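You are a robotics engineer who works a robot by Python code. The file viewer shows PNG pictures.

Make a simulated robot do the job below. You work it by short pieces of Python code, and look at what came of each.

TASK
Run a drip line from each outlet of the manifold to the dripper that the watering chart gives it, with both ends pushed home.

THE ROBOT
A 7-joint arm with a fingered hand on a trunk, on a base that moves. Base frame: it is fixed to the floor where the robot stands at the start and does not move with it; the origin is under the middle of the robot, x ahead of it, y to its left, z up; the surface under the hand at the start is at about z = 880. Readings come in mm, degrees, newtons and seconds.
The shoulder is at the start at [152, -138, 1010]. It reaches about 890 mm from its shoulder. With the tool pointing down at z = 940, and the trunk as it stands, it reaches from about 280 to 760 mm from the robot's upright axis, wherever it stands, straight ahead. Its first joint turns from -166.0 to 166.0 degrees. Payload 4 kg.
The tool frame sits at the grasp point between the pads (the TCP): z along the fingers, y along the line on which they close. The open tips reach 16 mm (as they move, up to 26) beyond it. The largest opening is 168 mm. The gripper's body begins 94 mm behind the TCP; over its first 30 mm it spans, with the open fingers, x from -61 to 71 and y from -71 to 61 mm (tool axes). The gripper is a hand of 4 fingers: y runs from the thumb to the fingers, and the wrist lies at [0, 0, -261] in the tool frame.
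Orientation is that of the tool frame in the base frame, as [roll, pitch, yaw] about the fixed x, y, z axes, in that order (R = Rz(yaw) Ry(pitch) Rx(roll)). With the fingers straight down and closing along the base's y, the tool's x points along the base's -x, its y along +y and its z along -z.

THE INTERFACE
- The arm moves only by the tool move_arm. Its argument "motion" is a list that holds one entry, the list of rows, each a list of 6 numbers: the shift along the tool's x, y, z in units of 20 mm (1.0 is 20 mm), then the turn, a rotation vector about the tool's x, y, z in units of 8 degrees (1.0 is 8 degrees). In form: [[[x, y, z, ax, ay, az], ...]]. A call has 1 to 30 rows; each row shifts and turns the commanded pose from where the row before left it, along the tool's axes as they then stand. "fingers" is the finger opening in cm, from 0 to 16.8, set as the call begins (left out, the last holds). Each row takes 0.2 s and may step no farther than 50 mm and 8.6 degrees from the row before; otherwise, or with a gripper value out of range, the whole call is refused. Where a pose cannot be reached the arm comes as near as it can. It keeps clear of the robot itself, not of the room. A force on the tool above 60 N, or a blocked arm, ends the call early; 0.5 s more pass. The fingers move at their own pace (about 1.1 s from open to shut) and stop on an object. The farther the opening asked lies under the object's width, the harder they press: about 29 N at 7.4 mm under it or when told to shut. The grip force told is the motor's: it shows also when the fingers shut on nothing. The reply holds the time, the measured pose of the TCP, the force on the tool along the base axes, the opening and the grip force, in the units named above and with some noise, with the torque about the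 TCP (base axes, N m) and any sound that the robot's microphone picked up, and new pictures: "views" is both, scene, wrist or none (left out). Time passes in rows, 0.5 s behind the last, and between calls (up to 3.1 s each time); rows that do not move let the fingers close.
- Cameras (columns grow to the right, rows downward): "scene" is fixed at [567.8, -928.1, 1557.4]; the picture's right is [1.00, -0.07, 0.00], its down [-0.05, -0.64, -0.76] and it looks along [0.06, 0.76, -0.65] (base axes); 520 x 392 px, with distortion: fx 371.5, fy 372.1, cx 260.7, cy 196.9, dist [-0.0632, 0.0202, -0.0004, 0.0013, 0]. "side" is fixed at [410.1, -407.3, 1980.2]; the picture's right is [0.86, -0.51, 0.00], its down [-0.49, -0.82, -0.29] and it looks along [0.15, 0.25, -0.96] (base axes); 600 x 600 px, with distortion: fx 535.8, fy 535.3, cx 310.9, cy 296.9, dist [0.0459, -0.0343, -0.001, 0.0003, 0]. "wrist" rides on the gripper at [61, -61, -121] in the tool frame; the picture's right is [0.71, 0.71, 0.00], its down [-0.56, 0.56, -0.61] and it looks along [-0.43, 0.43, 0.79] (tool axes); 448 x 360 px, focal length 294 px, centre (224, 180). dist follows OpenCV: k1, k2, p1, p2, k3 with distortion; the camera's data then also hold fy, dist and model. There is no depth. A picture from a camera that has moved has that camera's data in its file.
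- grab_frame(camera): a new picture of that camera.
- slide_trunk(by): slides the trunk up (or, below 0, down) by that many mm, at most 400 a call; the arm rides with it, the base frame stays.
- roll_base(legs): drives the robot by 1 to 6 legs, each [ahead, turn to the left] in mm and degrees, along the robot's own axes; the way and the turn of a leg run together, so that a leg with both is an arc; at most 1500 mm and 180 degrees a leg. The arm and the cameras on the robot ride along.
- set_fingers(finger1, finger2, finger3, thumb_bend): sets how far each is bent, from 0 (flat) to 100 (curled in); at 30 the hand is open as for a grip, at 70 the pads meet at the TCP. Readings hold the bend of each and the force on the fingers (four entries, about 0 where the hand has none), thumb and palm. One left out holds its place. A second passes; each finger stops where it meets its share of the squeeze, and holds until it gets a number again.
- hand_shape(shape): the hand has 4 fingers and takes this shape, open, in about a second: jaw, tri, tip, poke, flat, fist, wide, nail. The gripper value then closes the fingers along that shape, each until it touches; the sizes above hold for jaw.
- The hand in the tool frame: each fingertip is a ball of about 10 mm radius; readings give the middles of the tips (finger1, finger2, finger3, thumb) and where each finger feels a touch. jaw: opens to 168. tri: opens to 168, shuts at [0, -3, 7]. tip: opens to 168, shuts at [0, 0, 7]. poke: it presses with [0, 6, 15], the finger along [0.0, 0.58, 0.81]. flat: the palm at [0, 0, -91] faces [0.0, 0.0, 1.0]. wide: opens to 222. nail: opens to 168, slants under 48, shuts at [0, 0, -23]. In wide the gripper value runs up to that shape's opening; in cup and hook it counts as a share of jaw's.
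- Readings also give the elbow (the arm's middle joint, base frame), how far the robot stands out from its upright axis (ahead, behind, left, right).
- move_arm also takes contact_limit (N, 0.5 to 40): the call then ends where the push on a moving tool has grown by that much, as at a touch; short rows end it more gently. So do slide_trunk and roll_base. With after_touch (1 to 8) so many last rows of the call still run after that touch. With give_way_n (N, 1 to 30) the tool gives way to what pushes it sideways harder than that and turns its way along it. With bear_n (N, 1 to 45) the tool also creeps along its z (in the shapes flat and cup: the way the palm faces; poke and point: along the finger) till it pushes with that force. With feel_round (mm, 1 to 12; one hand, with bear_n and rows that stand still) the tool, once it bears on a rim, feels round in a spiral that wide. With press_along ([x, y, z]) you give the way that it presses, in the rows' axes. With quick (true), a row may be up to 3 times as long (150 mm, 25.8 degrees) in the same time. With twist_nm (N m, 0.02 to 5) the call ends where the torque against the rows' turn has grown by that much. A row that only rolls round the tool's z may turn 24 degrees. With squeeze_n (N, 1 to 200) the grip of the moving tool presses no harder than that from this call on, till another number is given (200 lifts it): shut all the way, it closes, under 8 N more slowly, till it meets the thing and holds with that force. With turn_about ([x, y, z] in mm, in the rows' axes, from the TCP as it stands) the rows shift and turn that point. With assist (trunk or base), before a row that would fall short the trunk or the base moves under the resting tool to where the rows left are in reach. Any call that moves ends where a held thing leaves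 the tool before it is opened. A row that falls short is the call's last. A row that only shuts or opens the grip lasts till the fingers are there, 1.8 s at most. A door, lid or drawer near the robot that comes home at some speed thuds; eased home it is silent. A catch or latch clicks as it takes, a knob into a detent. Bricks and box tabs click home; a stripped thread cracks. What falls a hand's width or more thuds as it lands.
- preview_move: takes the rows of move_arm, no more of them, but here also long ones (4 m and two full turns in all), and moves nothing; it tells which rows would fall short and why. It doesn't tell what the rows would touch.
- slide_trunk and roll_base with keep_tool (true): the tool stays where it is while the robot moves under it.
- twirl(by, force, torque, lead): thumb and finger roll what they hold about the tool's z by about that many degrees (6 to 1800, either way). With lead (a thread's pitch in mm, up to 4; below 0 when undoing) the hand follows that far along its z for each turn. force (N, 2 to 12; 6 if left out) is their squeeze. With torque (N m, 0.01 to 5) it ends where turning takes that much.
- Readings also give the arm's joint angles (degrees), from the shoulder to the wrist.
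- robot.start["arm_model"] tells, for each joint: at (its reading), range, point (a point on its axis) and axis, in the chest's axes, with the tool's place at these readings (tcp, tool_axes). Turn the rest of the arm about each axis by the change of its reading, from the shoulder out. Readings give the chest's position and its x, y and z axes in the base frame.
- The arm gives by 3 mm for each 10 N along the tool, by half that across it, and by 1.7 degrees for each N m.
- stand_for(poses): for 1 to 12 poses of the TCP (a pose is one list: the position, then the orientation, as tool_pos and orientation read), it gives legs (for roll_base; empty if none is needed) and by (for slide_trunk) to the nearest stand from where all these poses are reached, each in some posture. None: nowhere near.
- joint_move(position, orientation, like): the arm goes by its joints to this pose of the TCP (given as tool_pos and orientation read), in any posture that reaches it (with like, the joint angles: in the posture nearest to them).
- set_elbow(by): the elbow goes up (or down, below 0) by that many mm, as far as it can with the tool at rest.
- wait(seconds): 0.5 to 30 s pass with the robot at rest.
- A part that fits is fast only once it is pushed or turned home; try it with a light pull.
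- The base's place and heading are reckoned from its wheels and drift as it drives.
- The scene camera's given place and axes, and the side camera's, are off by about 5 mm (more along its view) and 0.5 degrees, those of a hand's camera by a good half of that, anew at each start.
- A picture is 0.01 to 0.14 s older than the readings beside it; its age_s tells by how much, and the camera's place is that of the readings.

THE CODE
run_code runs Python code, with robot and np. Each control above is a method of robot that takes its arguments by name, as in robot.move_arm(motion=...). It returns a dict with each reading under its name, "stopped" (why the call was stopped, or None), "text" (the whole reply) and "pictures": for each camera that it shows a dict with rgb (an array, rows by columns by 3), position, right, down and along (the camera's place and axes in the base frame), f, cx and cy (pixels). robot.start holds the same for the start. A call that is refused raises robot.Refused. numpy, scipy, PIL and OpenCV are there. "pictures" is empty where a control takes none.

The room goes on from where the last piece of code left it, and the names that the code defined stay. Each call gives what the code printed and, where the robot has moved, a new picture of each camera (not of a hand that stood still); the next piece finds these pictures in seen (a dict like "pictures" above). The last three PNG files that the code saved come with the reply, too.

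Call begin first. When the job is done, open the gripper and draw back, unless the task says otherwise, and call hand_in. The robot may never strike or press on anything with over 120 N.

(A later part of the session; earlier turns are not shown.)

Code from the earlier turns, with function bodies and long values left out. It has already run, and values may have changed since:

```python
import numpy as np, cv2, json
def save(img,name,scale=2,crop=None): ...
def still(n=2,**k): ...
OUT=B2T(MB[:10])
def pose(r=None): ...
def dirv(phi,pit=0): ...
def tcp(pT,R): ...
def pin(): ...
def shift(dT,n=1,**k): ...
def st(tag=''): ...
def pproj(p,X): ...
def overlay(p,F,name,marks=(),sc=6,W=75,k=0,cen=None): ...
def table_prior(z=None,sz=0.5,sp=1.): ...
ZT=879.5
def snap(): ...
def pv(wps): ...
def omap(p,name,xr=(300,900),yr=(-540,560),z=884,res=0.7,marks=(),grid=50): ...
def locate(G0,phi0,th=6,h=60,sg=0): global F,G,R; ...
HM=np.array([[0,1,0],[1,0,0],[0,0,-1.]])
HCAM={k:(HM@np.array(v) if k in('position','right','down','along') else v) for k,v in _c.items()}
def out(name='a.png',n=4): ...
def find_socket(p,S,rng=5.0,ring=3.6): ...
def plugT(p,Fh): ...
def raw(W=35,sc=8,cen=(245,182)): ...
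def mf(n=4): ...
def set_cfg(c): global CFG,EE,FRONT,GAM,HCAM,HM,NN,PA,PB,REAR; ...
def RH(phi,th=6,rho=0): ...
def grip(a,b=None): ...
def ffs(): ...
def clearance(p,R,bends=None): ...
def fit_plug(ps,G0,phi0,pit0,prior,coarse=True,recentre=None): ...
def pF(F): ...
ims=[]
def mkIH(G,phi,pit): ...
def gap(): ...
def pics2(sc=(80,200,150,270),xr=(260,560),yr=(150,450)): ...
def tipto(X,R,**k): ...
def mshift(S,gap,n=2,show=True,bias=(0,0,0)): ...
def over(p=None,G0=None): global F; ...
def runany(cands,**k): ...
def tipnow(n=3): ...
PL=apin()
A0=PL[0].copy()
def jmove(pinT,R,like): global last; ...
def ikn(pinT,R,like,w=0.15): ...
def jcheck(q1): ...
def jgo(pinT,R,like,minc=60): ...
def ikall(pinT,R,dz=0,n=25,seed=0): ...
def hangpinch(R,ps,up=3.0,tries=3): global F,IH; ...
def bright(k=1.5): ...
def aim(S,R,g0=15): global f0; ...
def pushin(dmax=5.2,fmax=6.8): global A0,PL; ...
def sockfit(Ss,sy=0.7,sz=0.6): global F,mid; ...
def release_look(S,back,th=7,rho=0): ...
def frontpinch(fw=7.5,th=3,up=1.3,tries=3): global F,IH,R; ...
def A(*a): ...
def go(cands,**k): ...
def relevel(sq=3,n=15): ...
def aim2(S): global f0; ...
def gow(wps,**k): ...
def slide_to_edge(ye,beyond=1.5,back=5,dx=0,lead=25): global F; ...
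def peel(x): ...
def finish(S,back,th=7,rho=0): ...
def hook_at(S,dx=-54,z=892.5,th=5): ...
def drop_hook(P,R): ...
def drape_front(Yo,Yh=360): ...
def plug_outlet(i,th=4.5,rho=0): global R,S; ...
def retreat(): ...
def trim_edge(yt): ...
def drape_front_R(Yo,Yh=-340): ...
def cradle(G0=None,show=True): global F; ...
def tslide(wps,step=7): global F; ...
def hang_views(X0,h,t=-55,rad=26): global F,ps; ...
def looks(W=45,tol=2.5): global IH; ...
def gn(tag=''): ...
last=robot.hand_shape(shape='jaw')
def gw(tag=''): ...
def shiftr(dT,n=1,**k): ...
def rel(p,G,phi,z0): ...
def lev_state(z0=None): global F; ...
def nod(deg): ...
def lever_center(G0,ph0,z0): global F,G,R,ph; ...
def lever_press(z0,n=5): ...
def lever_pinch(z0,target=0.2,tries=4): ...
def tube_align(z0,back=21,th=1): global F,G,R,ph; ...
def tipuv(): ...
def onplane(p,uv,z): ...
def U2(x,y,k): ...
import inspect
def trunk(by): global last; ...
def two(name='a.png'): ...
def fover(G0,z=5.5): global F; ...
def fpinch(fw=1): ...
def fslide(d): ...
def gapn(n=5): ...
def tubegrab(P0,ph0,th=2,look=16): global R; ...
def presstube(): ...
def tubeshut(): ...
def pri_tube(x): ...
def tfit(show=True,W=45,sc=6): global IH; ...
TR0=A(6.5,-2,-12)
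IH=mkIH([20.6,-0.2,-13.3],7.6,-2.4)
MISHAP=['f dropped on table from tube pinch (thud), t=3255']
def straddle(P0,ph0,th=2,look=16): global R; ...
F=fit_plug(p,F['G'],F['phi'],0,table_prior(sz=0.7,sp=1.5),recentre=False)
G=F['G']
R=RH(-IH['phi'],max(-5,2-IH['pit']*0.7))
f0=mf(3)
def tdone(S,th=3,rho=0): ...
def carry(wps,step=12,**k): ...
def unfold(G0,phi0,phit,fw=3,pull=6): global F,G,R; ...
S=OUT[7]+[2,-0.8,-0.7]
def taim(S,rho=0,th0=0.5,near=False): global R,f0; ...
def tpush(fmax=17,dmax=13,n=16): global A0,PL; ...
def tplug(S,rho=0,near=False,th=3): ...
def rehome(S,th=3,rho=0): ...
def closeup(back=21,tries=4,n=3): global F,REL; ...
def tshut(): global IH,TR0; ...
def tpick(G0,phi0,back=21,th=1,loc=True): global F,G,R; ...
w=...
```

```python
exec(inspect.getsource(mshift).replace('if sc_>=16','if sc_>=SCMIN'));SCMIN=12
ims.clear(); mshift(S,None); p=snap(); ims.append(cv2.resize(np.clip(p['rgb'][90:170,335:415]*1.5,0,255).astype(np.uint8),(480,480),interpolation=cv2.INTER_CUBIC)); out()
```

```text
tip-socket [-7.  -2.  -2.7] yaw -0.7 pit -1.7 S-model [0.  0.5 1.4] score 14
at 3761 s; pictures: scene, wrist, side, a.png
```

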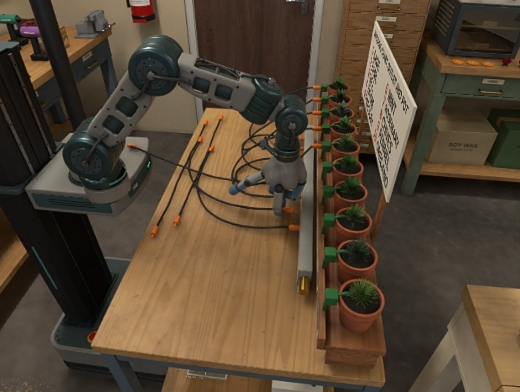

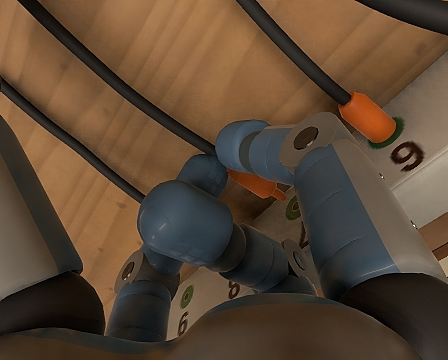

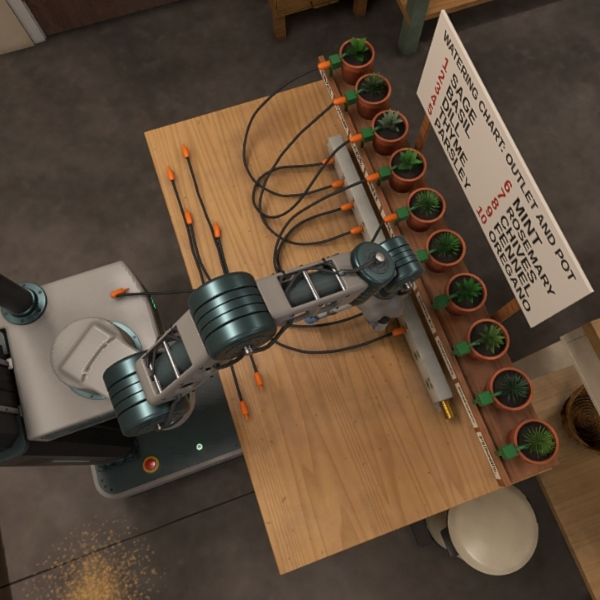

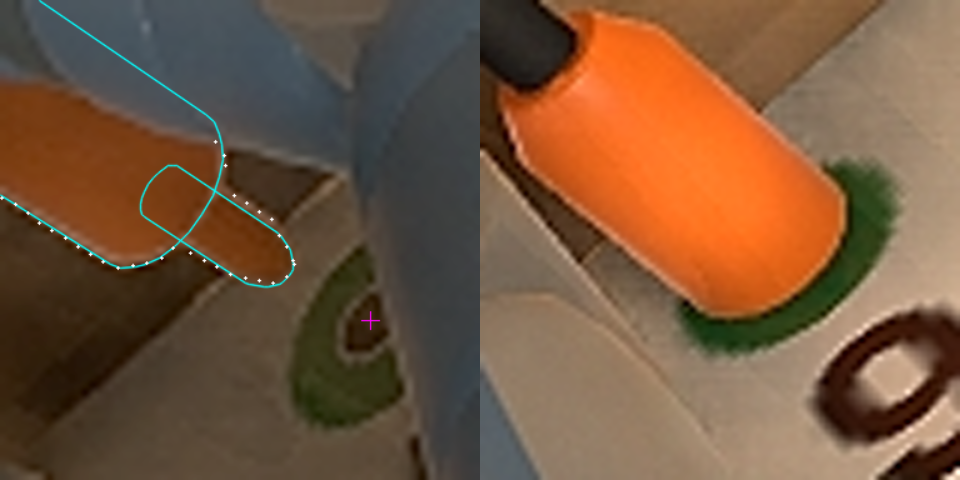

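```python
ims.clear();S=OUT[6]+[2,-0.3,0.5];tplug(S,near=True)
```

```text
hand: tip [47.1  5.4 -8.4] yaw 8.3 pit 2.5 rms 0.31 n 85 gap 19.1
   tip-socket [-7.6  0.7  1.5] yaw 1.0 pit 2.1 S-model [ 0.   0.  -0.9] score 24
   tip-socket [-6.1  0.3  1.8] yaw 1.1 pit 2.0 S-model [ 0.  -0.3 -1.2] score 26
0 tip-S [-0.   0.5 -1.1] F [ 0.2 -0.  -0.3] [0.3, 0.1] 19.1
1 tip-S [ 1.3 -2.1 -2.9] F [-0.2  0.3 -0.5] [0.3, 0.0] 20.6
2 tip-S [ 3.7 -0.5 -2.2] F [-1.9  0.6 -0.7] [1.3, 0.0] 20.6
  in [ 0.9 -1.1  0.4] F [-2.7 -0.1 -0.6] 19.3 [0.4, 0.0]
  in [ 0.8 -0.7  0.8] F [-3.7  0.1 -0.3] 19.3 [0.4, 0.0]
  in [2.7 0.5 1.6] F [-4.3  0.4 -0.7] 19.3 [0.6, 0.3]
  in [ 3.3 -0.4 -0.6] F [-4.5  0.  -0.6] 19.3 [0.6, 0.2]
  in [ 5.7 -0.2 -1.9] F [-6.4  0.2 -0.5] 19.3 [0.8, 0.5]
  in [ 5.4 -0.3 -1. ] F [-6.9  0.2 -0.6] 19.3 [0.9, 0.6]
  in [ 5.7 -0.4 -1.2] F [-9.2  0.2 -0.3] 19.3 [1.2, 0.9]
  in [ 8.6 -0.1  0.8] F [-11.1  -0.1  -0.2] 19.3 [1.3, 1.1]
  in [8.9 0.  0.4] F [-11.7   0.2  -0.3] 19.3 [1.4, 1.3]
   >> heard: snap
  in [10.8  0.2  0.9] F [-8.1  0.2 -0.5] 19.1 [0.8, 0.4]
SNAPPED
STOPPED: stopped in row 2: the held thing left the tool; the commanded pose is now the measured one
G [739.7 -81.2 906. ] phi -0.2 pit -0.1 rms 0.19 n 94
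G-mid [ 26.6  -0.7 -11.4]
G-S [-16.    0.3  -0.4]
at 3807 s; pictures: scene, wrist, side, a.png
```

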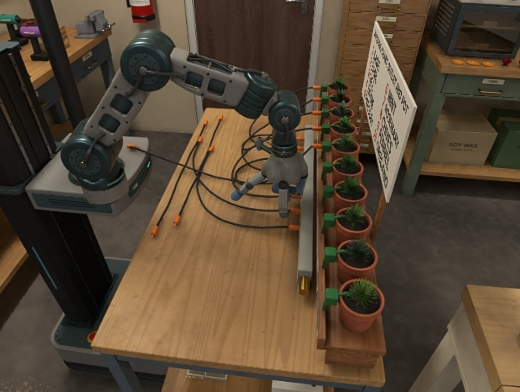

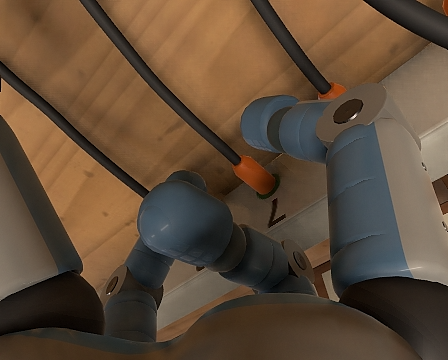

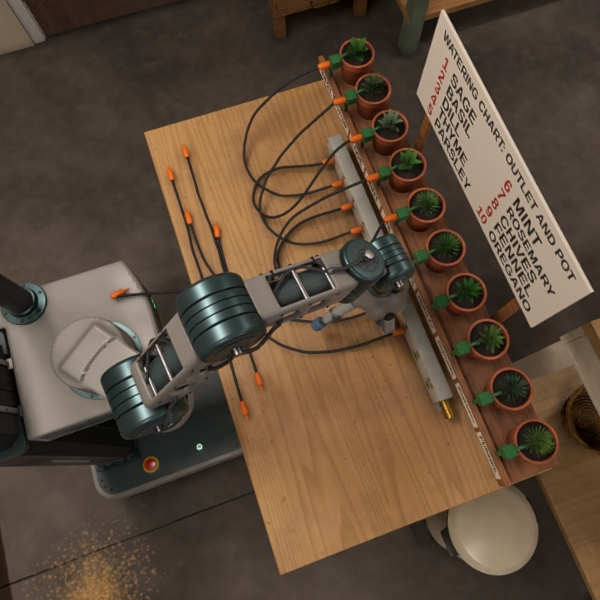

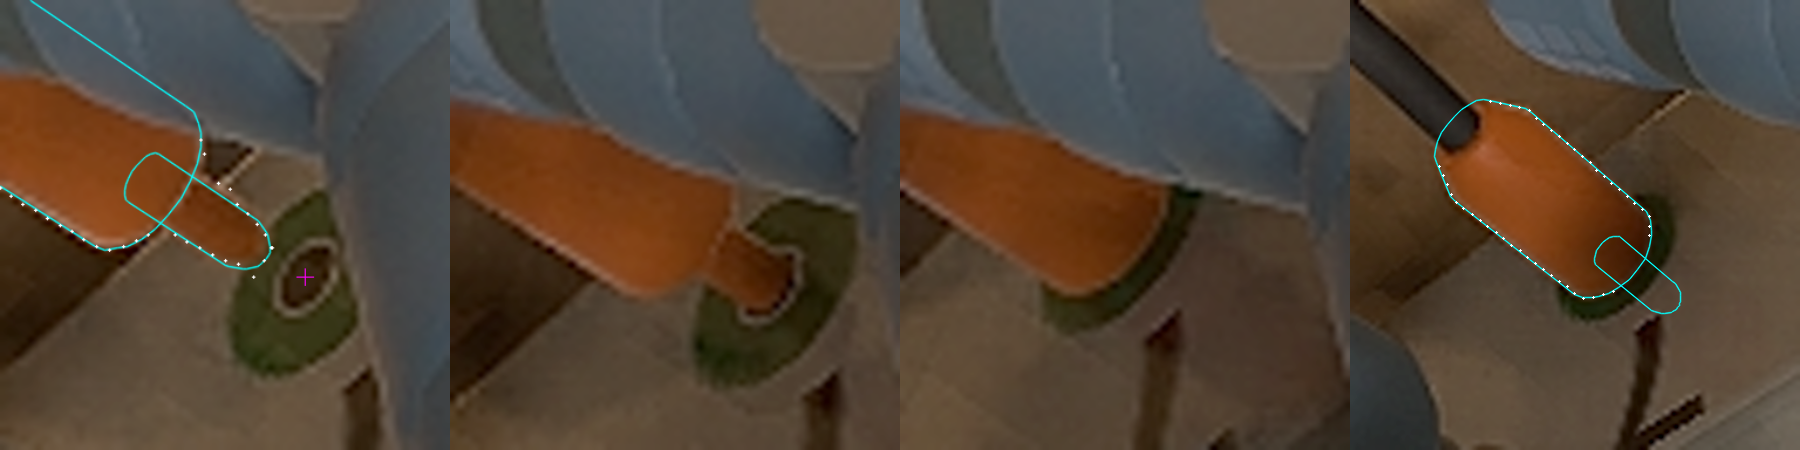

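```python
shift([-14,0,40],n=5,contact_limit=3)
w=[(A(600,-140,1010),RH(-30,3)),(A(450,-150,1000),RH(-88,2))];go(w,step=22);st();ims.clear()
try: tpick((438,-137),-90)
finally: out('b.png',n=3)
carry([(A(450,-220,915),RH(-88,2)),(A(480,-300,918),RH(-75,2))],step=8);pics2(sc=(100,300,130,330),xr=(340,800),yr=(-160,300))
```

```text
pin [ 450.9 -150.7 1001. ] F [-0.1 -0.3  0.6] bend [62.0, 100.0, 62.0, 0.0] ff [0.0, 0.0, 0.0, 0.0, 0.0, 0.0] j [72, -78, -17, 131, 5, 66, 90] chest 1089.1  
G [ 438.9 -137.   884.2] phi -90.9 pit -1.4 rms 0.22 n 122
G [ 439.  -136.2  886.4] phi -90.8 pit -0.6 rms 0.18 n 112
G [ 438.8 -136.4  887. ] phi -91.0 pit 0.1 rms 0.23 n 125
G [ 439.9 -135.2  886.8] phi -90.8 pit 0.2 rms 0.25 n 118
[[ -19.3   21.3   20.9]
 [ -44.5   -0.3   81. ]
 [ -19.9  -23.5   20.6]
 [-146.4   -1.    40.2]]
down F [-0.8  0.4  0.9] b [67.0, 67.0] ff [0.3, 0.2] tip z [889.8 890.3] gap 32.5 touch []
   rel [-22.9   0.7  11.5] sd [0. 0. 0.] phi -90.6 rms 0.27 G in hand [ 22.7  -0.7 -10.9]
   rel [-21.    0.3  12.7] sd [0. 0. 0.] phi -90.2 rms 0.26 G in hand [ 20.7  -0.2 -11.5]
   rear in hand [  6.7  -0.3 -11.2]
shut F [ 0.   0.  -0.5] b [70.0, 70.0] ff [0.2, 0.1] tip z [890.6 890. ] gap 20.8 touch []
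    hand: tip [ 47.9   4.6 -12. ] yaw 5.7 pit -1.4 rms 0.24 n 82 gap 20.8
up F [ 0.2  0.1 -0.4] b [70.0, 70.0] ff [0.3, 0.0] tip z [910.9 910.3] gap 20.8 touch []
   [ 449. -221.  916.] F [-0.4 -0.1 -0.6] b 70.0 70.0 20.8 [82, -72, 0, 133, 3, 47, 77]
   [ 481. -301.  918.] F [-0.6  1.1 -0.5] b 70.0 70.0 20.8 [87, -65, 11, 118, 2, 49, 52]
at 3839 s; pictures: scene, wrist, side, b.png, a.png
```

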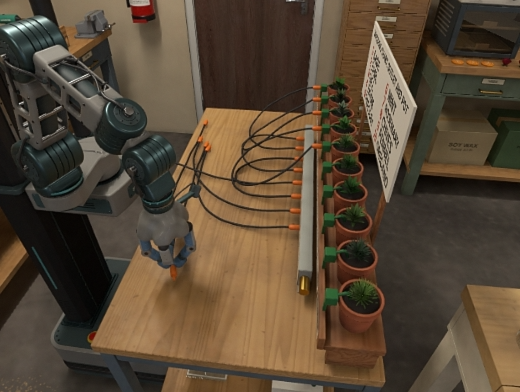

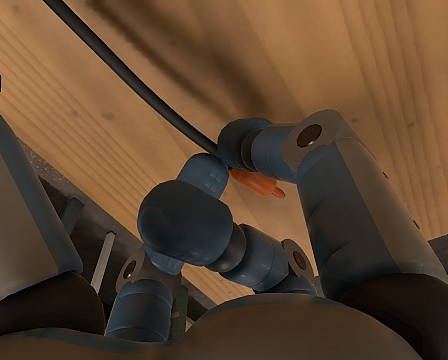

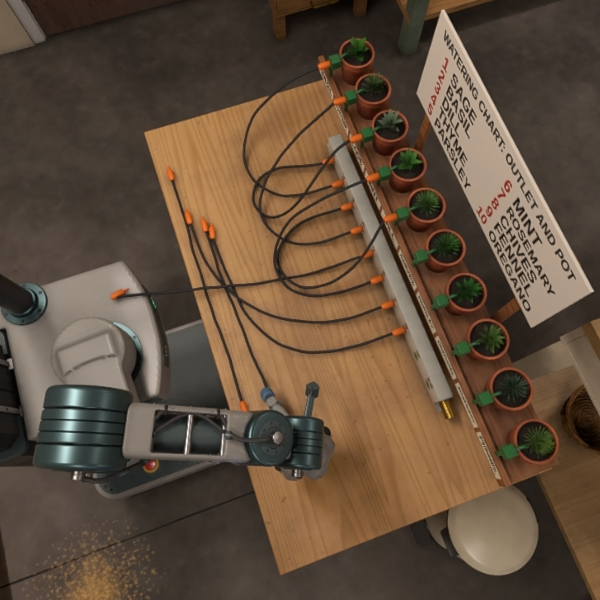

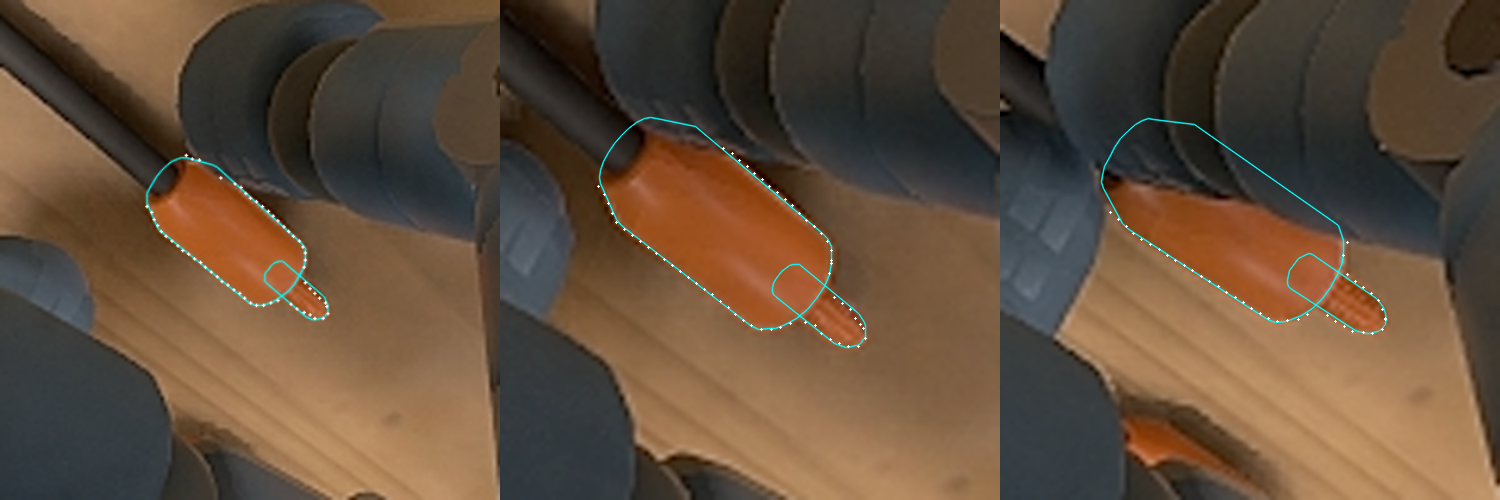

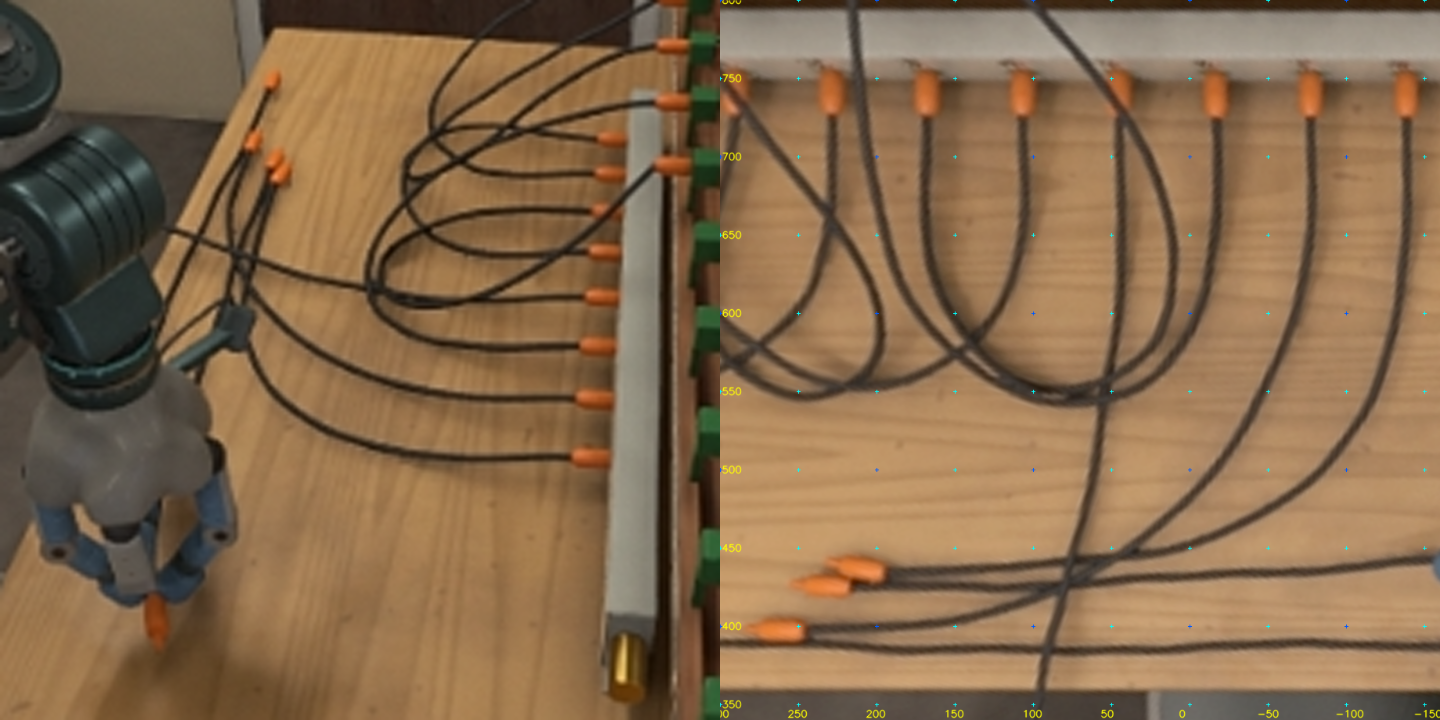

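```python
carry([(A(550,-330,920),RH(-55,2)),(A(620,-285,920),RH(-28,2)),(A(665,-225,918),RH(-10,2))],step=8);tfit(show=False)
ims.clear();S=OUT[8]+[2,-0.5,-0.3];tplug(S)
```

```text
[ 552. -329.  920.] F [0.1 0.4 0.4] b 70.0 70.0 20.8 [81, -57, 22, 102, 2, 54, 30]
   [ 618. -286.  920.] F [-1.4 -0.3  0.4] b 70.0 70.0 20.8 [76, -60, 28, 92, 1, 57, 11]
   [ 664. -224.  917.] F [ 0.3 -0.4 -0.4] b 70.0 70.0 18.9 [68, -60, 32, 87, 0, 59, 1]
    hand: tip [ 47.9   4.5 -11.6] yaw 5.3 pit -0.8 rms 0.24 n 82 gap 18.9
    hand: tip [ 48.1   4.5 -11.6] yaw 5.7 pit -1.0 rms 0.25 n 81 gap 18.9
   tip-socket [-5.3  0.1 -0.6] yaw 0.5 pit 0.3 S-model [ 0.   0.4 -0.6] score 31
   tip-socket [-5.3  0.1 -0.6] yaw 0.5 pit 0.2 S-model [ 0.   0.4 -0.6] score 30
0 tip-S [-0.8  0.6  1.3] F [-0.5  0.   0.5] [0.3, 0.1] 18.9
1 tip-S [2.  1.3 1.4] F [-0.2 -0.   0.1] [0.2, 0.0] 18.9
2 tip-S [2.9 1.4 2.6] F [-2.6  0.5  0.4] [0.3, 0.1] 18.9
  in [ 0.4  0.1 -0.2] F [-4.8  0.1  0.1] 19.7 [0.6, 0.2]
  in [ 0.4 -1.1 -1.8] F [-6.9  0.4  0.4] 19.7 [1.0, 0.3]
  in [-0.7 -1.3 -1.3] F [-8.1  0.2  0.2] 19.7 [1.1, 0.3]
  in [ 1.6 -0.8 -1.2] F [-11.8   0.2   0.1] 19.7 [1.5, 0.9]
  in [ 1.7 -0.8 -0.9] F [-12.3   0.4   0.4] 19.7 [1.6, 1.0]
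  in [ 1.5 -2.  -0.2] F [-14.7   0.2   0.2] 19.7 [1.8, 1.4]
  in [ 2.9  1.1 -0.4] F [-18.7   0.4   0.3] 19.7 [2.0, 2.6]
no snap yet
STOPPED: stopped in row 2: the held thing left the tool; the commanded pose is now the measured one
Traceback (most recent call last):
  File "code331", line 16, in tplug
    tdone(S,th,rho)
    ~~~~~^^^^^^^^^^
  File "code321", line 4, in tdone
    sockfit(S,sy=1.5,sz=1.2);print('G-S',F['G']-S)
    ~~~~~~~^^^^^^^^^^^^^^^^^
  File "code172", line 7, in sockfit
    F=fit_plug(p,Ss+[-19,0,0],0,0,pri_sock,recentre=False);pF(F);ims.append(overlay(p,F,None,sc=5,W=45))
                                                           ~~^^^
  File "code75", line 22, in pF
    def pF(F): print('G',F['G'],'phi %.1f pit %.1f rms %.2f n %d'%(F['phi'],F['pit'],F['rms'],F['n']))
                         ~^^^^^
TypeError: 'NoneType' object is not subscriptable
at 3880 s; pictures: scene, wrist, side, a.png
```

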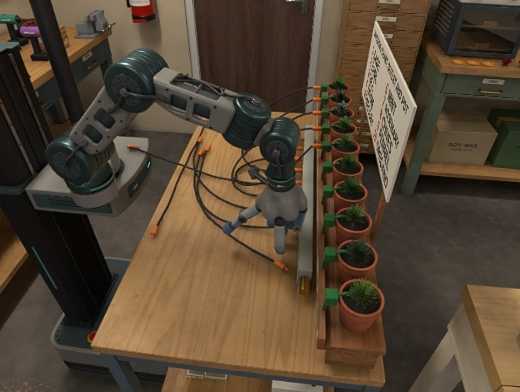

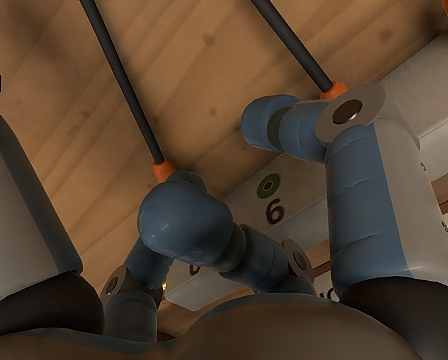

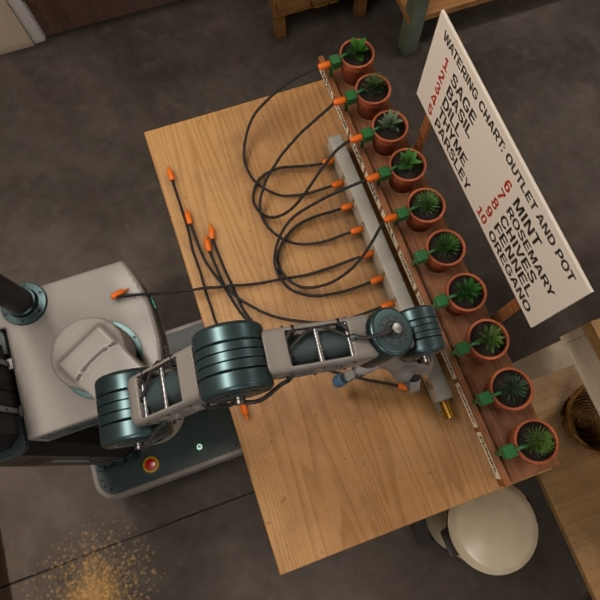

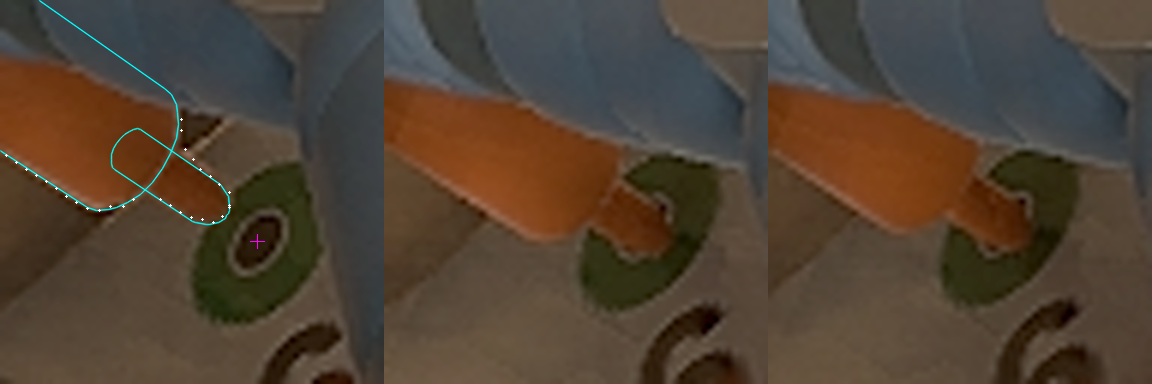

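```python
MISHAP.append('i plug pressed on manifold face 19 N, fell 2 cm, t=3878')
def tipvis():
    "share of orange pixels at the fitted tip: about 1 on the face, low when the tip is in the hole"
    p=snap();uv=pproj(HCAM,np.array([IH['tip']-IH['d']*s for s in (0.8,1.2,1.6)])).astype(np.float32)
    im=cv2.remap(p['rgb'].astype(np.float32),uv[None,:,0],uv[None,:,1],cv2.INTER_LINEAR)[0];r,g,b=im.T
    return p,np.round(g/r,2),np.round(r)
def tfeel(S,n=6):
    for i in range(n):
        shift([1.8,0,0],n=3);f=mf(3)-f0;e=tipnow(1)-S;print('  ',i,'tip-S',e,'F',f,ffs(),gap()[0])
        if f[0]<-1.4: break
    return f[0]<-1.4,e[0]
def taim(S,rho=0,th0=0.5,near=False):
    global R,f0
    R=RH(-np.clip(IH['phi'],-12,12),float(np.clip(th0-IH['pit'],-5,25)),rho)
    w=[tipto(S+[-24,0,3],R),tipto(S+[-12,0,0],R),tipto(S+[-6,0,0],R)]
    gow(w[2:] if near else w,step=5,contact_limit=3,minc=2);tfit(show=False)
    mshift(S,4,n=1,show=False);mshift(S,2.5,n=1,show=False)
    e=mshift(S,None,n=1)
    if np.linalg.norm(e[1:])>0.9: shift([0,-0.7*e[1],-0.7*e[2]])
    f0=mf(3)
    for k in range(3):
        ok,dx=tfeel(S);raw(32,6,(268,188));p,gr,r=tipvis();print('   tip g/r',gr,r)
        if not ok: return False
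        a=pin();shift([3,0,0],n=4);f=mf(3)-f0;print('   test push',f,(pin()-a).round(1))
        if f[0]>-5.3: return True
        shift([-3,0,0],n=3);p=snap();tip,d=plugT(p,IH);Sm,sc_=find_socket(p,A(tip[0]-0.3,S[1],S[2]),rng=6);e=tip-Sm;print('   MISS by',e,'score %.0f'%sc_)
        if sc_<10 or np.linalg.norm(e[1:])<1.0: shift([-4,0,0],n=3);return False
        shift([-4,0,0],n=3);shift([0,-e[1],-e[2]],n=2)
    return False
def tplug(S,rho=0,near=False,th=3):
    try:
        if not taim(S,rho,near=near): raise RuntimeError('not in the hole')
        ok=tpush(dmax=11);print('SNAPPED' if ok else 'no snap yet')
        if not ok and (PL[0]-A0)[0]<4: raise RuntimeError('hardly went in')
        tdone(S,th,rho)
        if not ok: rehome(S,th,rho)
    finally: out()
ims.clear();shift([-14,0,35],n=5,contact_limit=3);go([(A(680,-240,960),RH(-25,2))],step=12,contact_limit=3);grip(58)
p=snap();save(p['rgb'],'a.png',2);omap(p,'b.png',xr=(620,770),yr=(-330,-180),z=886,res=0.2,grid=10)
```

```text
at 3885 s; pictures: scene, wrist, side, a.png, b.png
```

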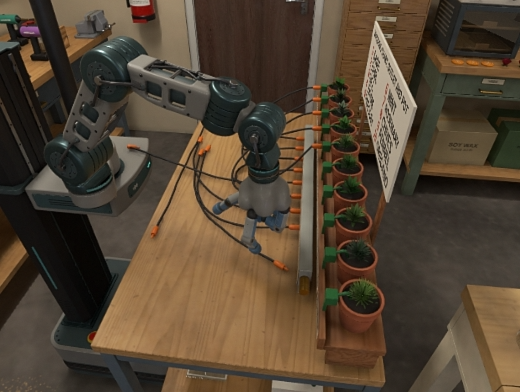

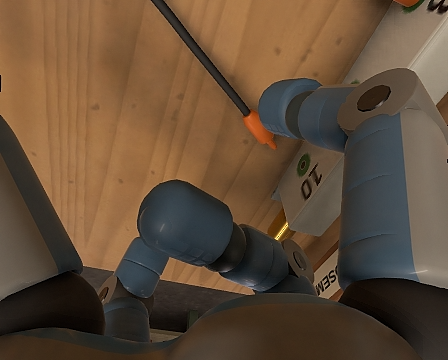

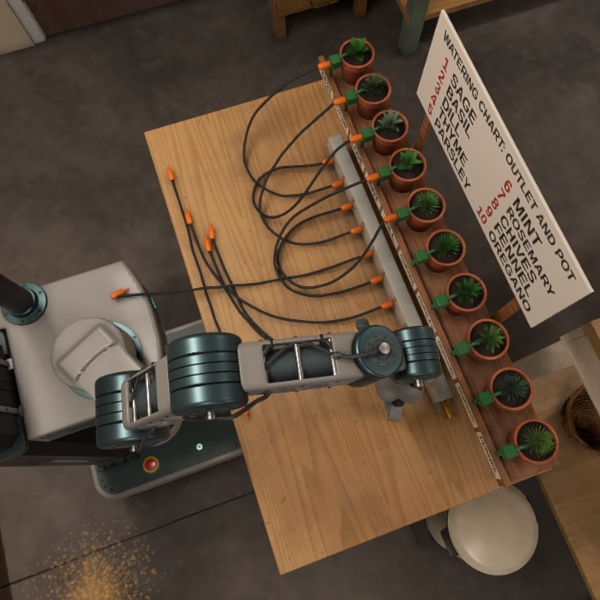

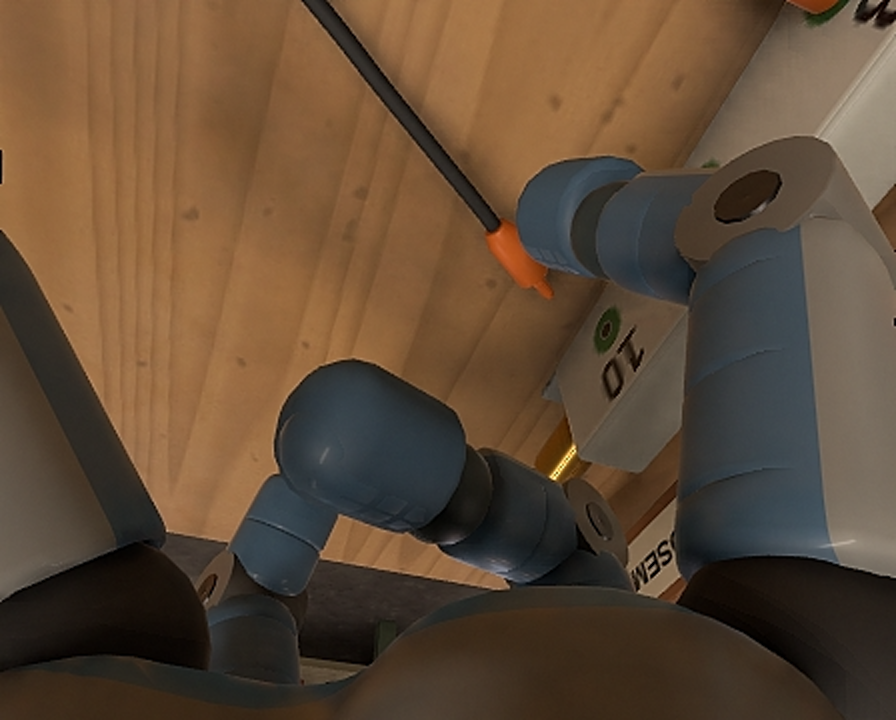

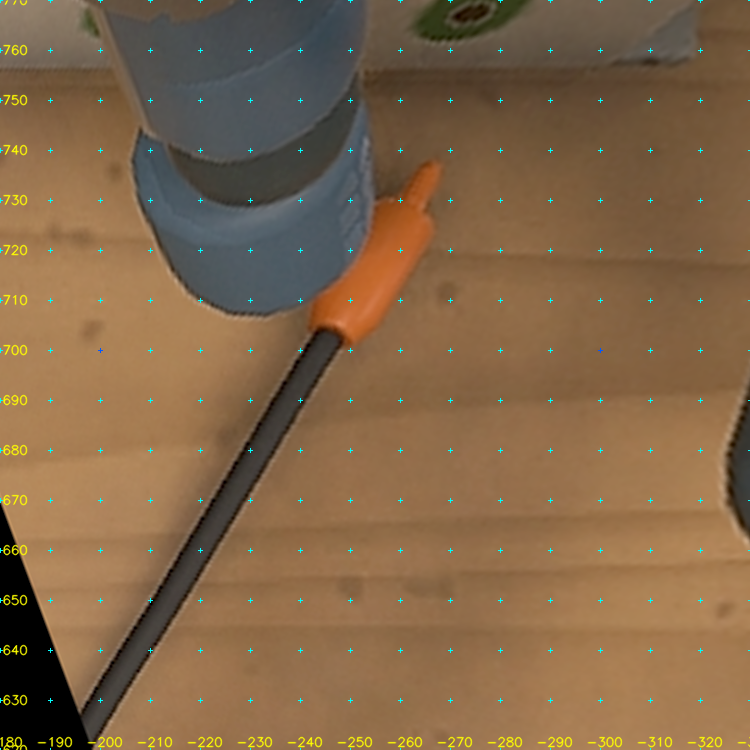

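```python
F=fit_plug(p,A(715,-253,886.5),-32,0,table_prior(sz=1,sp=2),recentre=False);pF(F)
Rr_=RH(F['phi'],1);g=F['G']-F['d']*21;print(clearance(tcp(A(g[0],g[1],890),Rr_),Rr_,[67,100,67,0]))
grip(64);go([(A(g[0],g[1],920),Rr_)],step=8,contact_limit=3);ims.clear()
try: tpick(None,None,loc=False)
finally: out('b.png',n=3)
carry([(A(680,-225,918),RH(-15,2))],step=6);ims.clear();S=OUT[8]+[2,-0.3,-0.7];tplug(S)
```

```text
G [ 713.8 -252.1  886.3] phi -33.1 pit -0.5 rms 0.20 n 65
(15.2, 'f2', 'manifold')
G [ 713.3 -250.2  886.7] phi -32.4 pit -0.2 rms 0.19 n 115
G [ 713.4 -251.4  887. ] phi -32.4 pit 0.4 rms 0.19 n 107
[[ -22.2   23.6   23.9]
 [ -46.3    1.5   83.3]
 [ -21.8  -20.8   23.5]
 [-148.2    1.2   42.6]]
down F [ 0.3 -0.6  0.2] b [67.0, 67.0] ff [0.2, 0.2] tip z [891.2 891.5] gap 31.7 touch []
   rel [-20.7   1.2  11.4] sd [0. 0. 0.] phi -32.0 rms 0.19 G in hand [ 20.5  -0.  -10.4]
   rear in hand [  6.6  -0.2 -10.2]
shut F [-0.2  0.1 -0.1] b [70.0, 70.0] ff [0.2, 0.0] tip z [892. 892.] gap 18.2 touch []
    hand: tip [ 47.2   3.9 -12.2] yaw 5.8 pit -2.6 rms 0.20 n 80 gap 18.2
up F [ 0.4 -0.1 -0.2] b [70.0, 70.0] ff [0.2, 0.0] tip z [910.8 910.8] gap 18.2 touch []
   [ 681. -225.  917.] F [-0.1 -1.9 -0.3] b 70.0 70.0 18.2 [64, -55, 33, 85, 0, 60, 5]
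    hand: tip [ 47.5   3.9 -12.2] yaw 5.6 pit -2.6 rms 0.22 n 80 gap 18.2
   tip-socket [-6.7  0.7  0.7] yaw -0.3 pit 0.6 S-model [ 0.  -0.3  0.1] score 37
   tip-socket [-3.5  0.2 -0.6] yaw -0.3 pit 0.7 S-model [0.  0.3 0.6] score 33
   tip-socket [-2.5 -0.3 -0.8] yaw -0.3 pit 0.7 S-model [ 0.  -0.9  0.2] score 32
   0 tip-S [-0.6 -0.9  0.8] F [0.1 0.1 0.3] [0.2, 0.0] 18.2
   1 tip-S [0.3 0.1 0.3] F [ 0.3 -0.1  0. ] [0.3, 0.1] 18.2
   2 tip-S [3.8 0.1 0.9] F [ 0.2 -0.2 -0.2] [0.1, 0.0] 18.2
   3 tip-S [4.1 0.5 1.5] F [-1.8  0.  -0.2] [0.2, 0.0] 18.2
   tip g/r [0.9 0.8 0.6] [22. 20. 19.]
   test push [-4.1  0.6  0. ] [ 2.7  0.3 -0.3]
  in [-0.4 -0.1 -0.4] F [-3.8  0.1 -0.2] 18.2 [0.3, 0.1]
  in [ 0.7 -0.9 -1.7] F [-4.6  0.  -0. ] 18.2 [0.5, 0.1]
  in [ 1.  -1.2 -1.3] F [-6. -0.  0.] 18.2 [0.6, 0.0]
  in [4.1 0.3 0.6] F [-7.8  0.3 -0. ] 18.2 [0.6, 0.1]
  in [ 3.7 -0.   0.4] F [-10.1  -0.2   0.2] 19.4 [0.8, 0.4]
  in [3.9 0.7 0.3] F [-10.5   0.2   0.5] 18.6 [0.9, 0.5]
  in [ 4.3  0.4 -0.3] F [-12.1   0.2   0.2] 20.0 [1.0, 0.7]
   >> heard: snap
STOPPED: stopped in row 2: the held thing left the tool; the commanded pose is now the measured one
  in [ 7.  -0.5  0.6] F [-6.8  0.2 -0.1] 20.0 [0.6, 0.1]
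SNAPPED
G [ 741.  -201.7  905.1] phi 0.0 pit 0.0 rms 0.13 n 93
G-mid [ 28.5  -0.2 -15.6]
G-S [-14.8  -0.3  -0.1]
at 3942 s; pictures: scene, wrist, side, b.png, a.png
```

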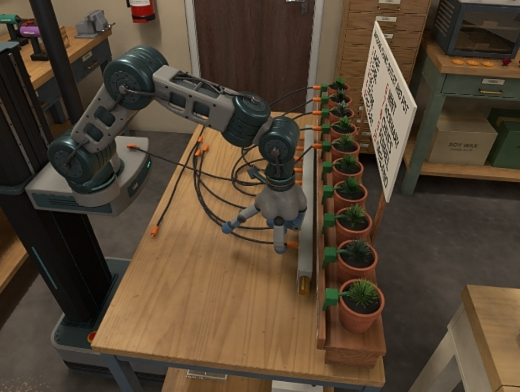

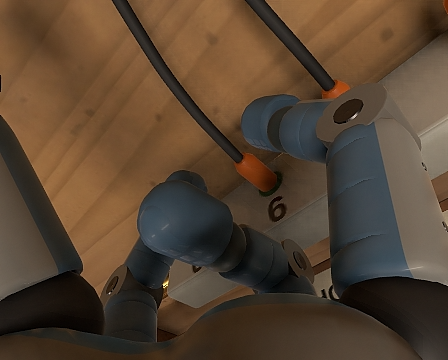

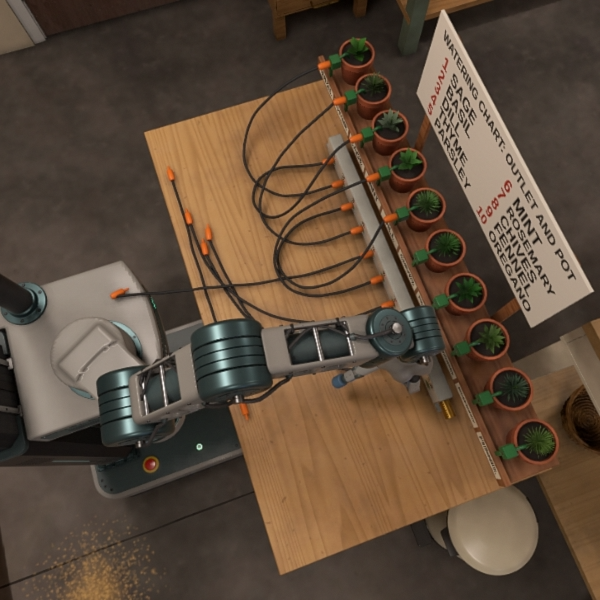

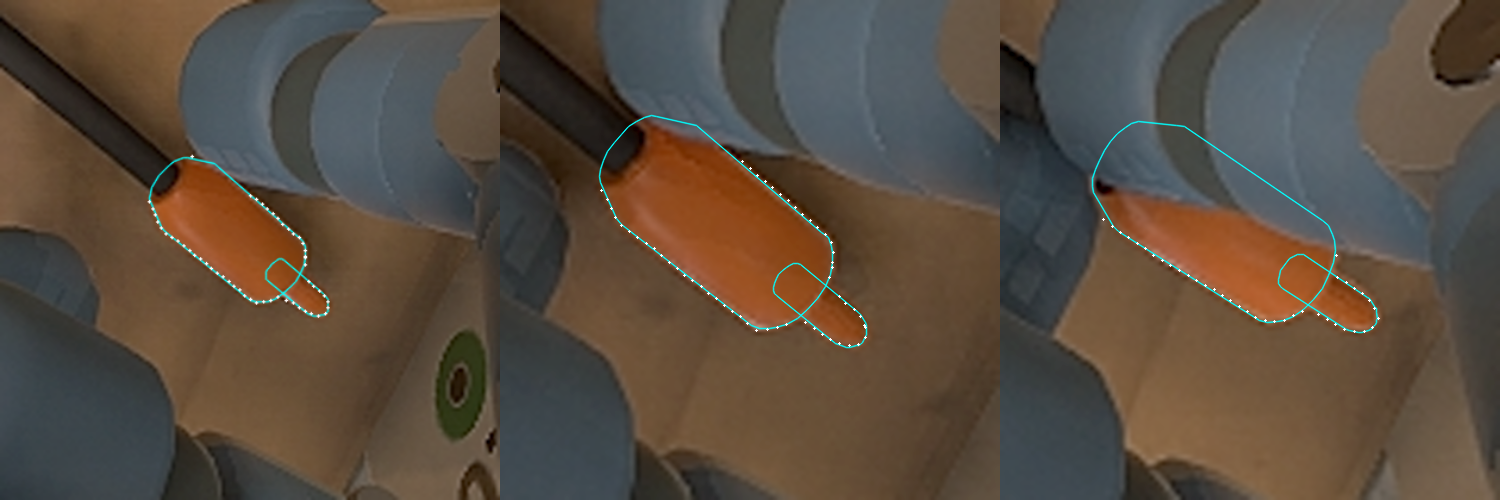

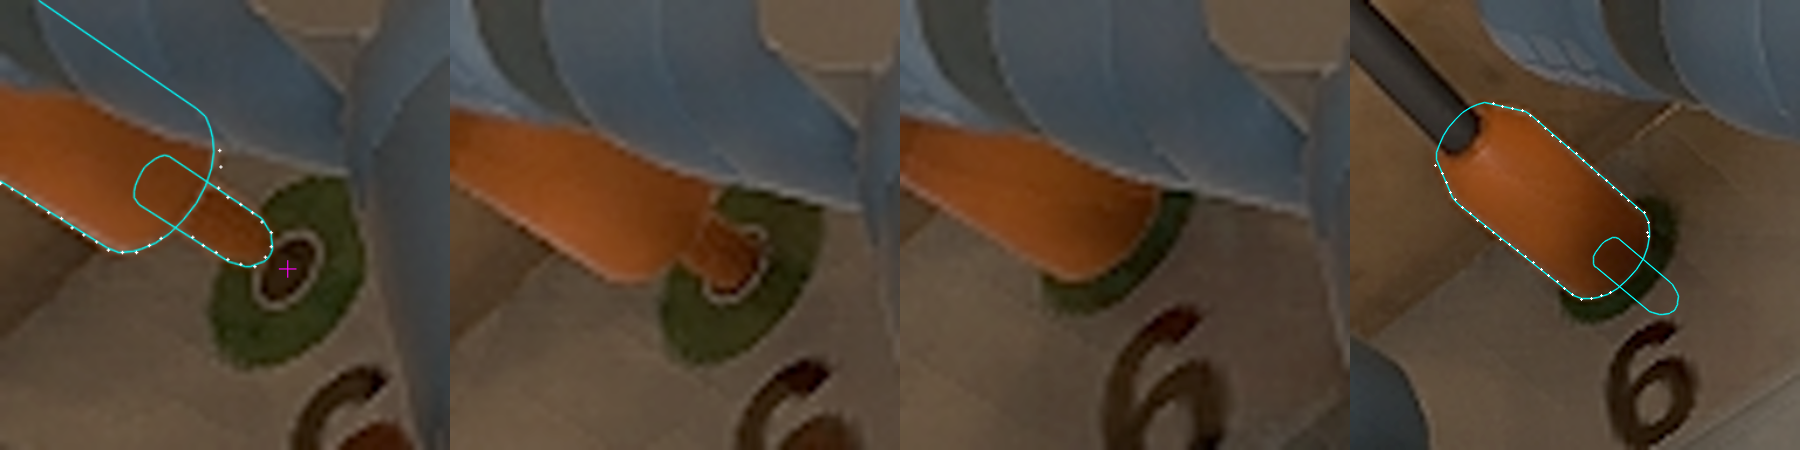

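```python
shift([-14,0,40],n=5,contact_limit=3)
w=[(A(600,-220,1010),RH(-30,3)),(A(420,-200,990),RH(-88,2))];go(w,step=22);st();ims.clear()
try: tpick((392,-185),-90)
finally: out('b.png',n=3)
carry([(A(420,-260,915),RH(-82,2)),(A(480,-360,918),RH(-70,2)),(A(560,-400,918),RH(-50,2))],step=8);pics2(sc=(100,300,130,330),xr=(340,800),yr=(-160,300))
```

```text
pin [ 419.7 -201.2  991.1] F [-0.3  0.1  0.5] bend [62.0, 100.0, 62.0, 0.0] ff [0.1, 0.0, 0.1, 0.0, 0.1, 0.0] j [80, -74, -18, 134, 4, 64, 79] chest 1090.0  
G [ 394.  -182.8  884.9] phi -90.2 pit -0.7 rms 0.22 n 124
G [ 394.6 -181.9  886.3] phi -90.1 pit -0.6 rms 0.24 n 115
G [ 393.7 -181.3  886.7] phi -89.8 pit 0.3 rms 0.23 n 108
G [ 393.  -180.5  886.6] phi -90.3 pit -0.1 rms 0.22 n 111
[[ -19.7   21.5   21.8]
 [ -43.7   -1.    82.1]
 [ -19.3  -23.5   21.4]
 [-145.9   -2.4   42.3]]
down F [ 1.  -0.1  0.2] b [67.0, 67.0] ff [0.0, 0.5] tip z [891.5 891. ] gap 31.1 touch [[-6.5, -16.3, -18.1]]
   rel [-22.5   0.5  11.1] sd [0. 0. 0.] phi -90.1 rms 0.25 G in hand [ 22.5  -0.7 -10.8]
   rel [-21.4   0.6  11.1] sd [0. 0. 0.] phi -90.1 rms 0.25 G in hand [ 21.4  -0.8 -10.8]
   rear in hand [  7.4  -0.7 -10.6]
shut F [-0.3 -0.1  0.1] b [70.0, 70.0] ff [0.1, 0.1] tip z [893.  892.7] gap 20.3 touch []
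    hand: tip [ 48.3   4.7 -10.3] yaw 6.4 pit 0.6 rms 0.28 n 86 gap 20.3
up F [-0.3  0.2  0.1] b [70.0, 70.0] ff [0.0, 0.0] tip z [911.7 911.4] gap 20.3 touch []
   [ 422. -262.  915.] F [ 0.4 -0.2  0.6] b 70.0 70.0 20.3 [98, -81, 4, 128, 3, 47, 64]
   [ 478. -360.  918.] F [-0.4  0.  -1.6] b 70.0 70.0 20.3 [93, -64, 19, 108, 2, 52, 39]
   [ 560. -398.  919.] F [-0.7 -0.1 -0.1] b 70.0 70.0 20.3 [84, -53, 32, 88, 1, 59, 18]
at 3977 s; pictures: scene, wrist, side, b.png, a.png
```

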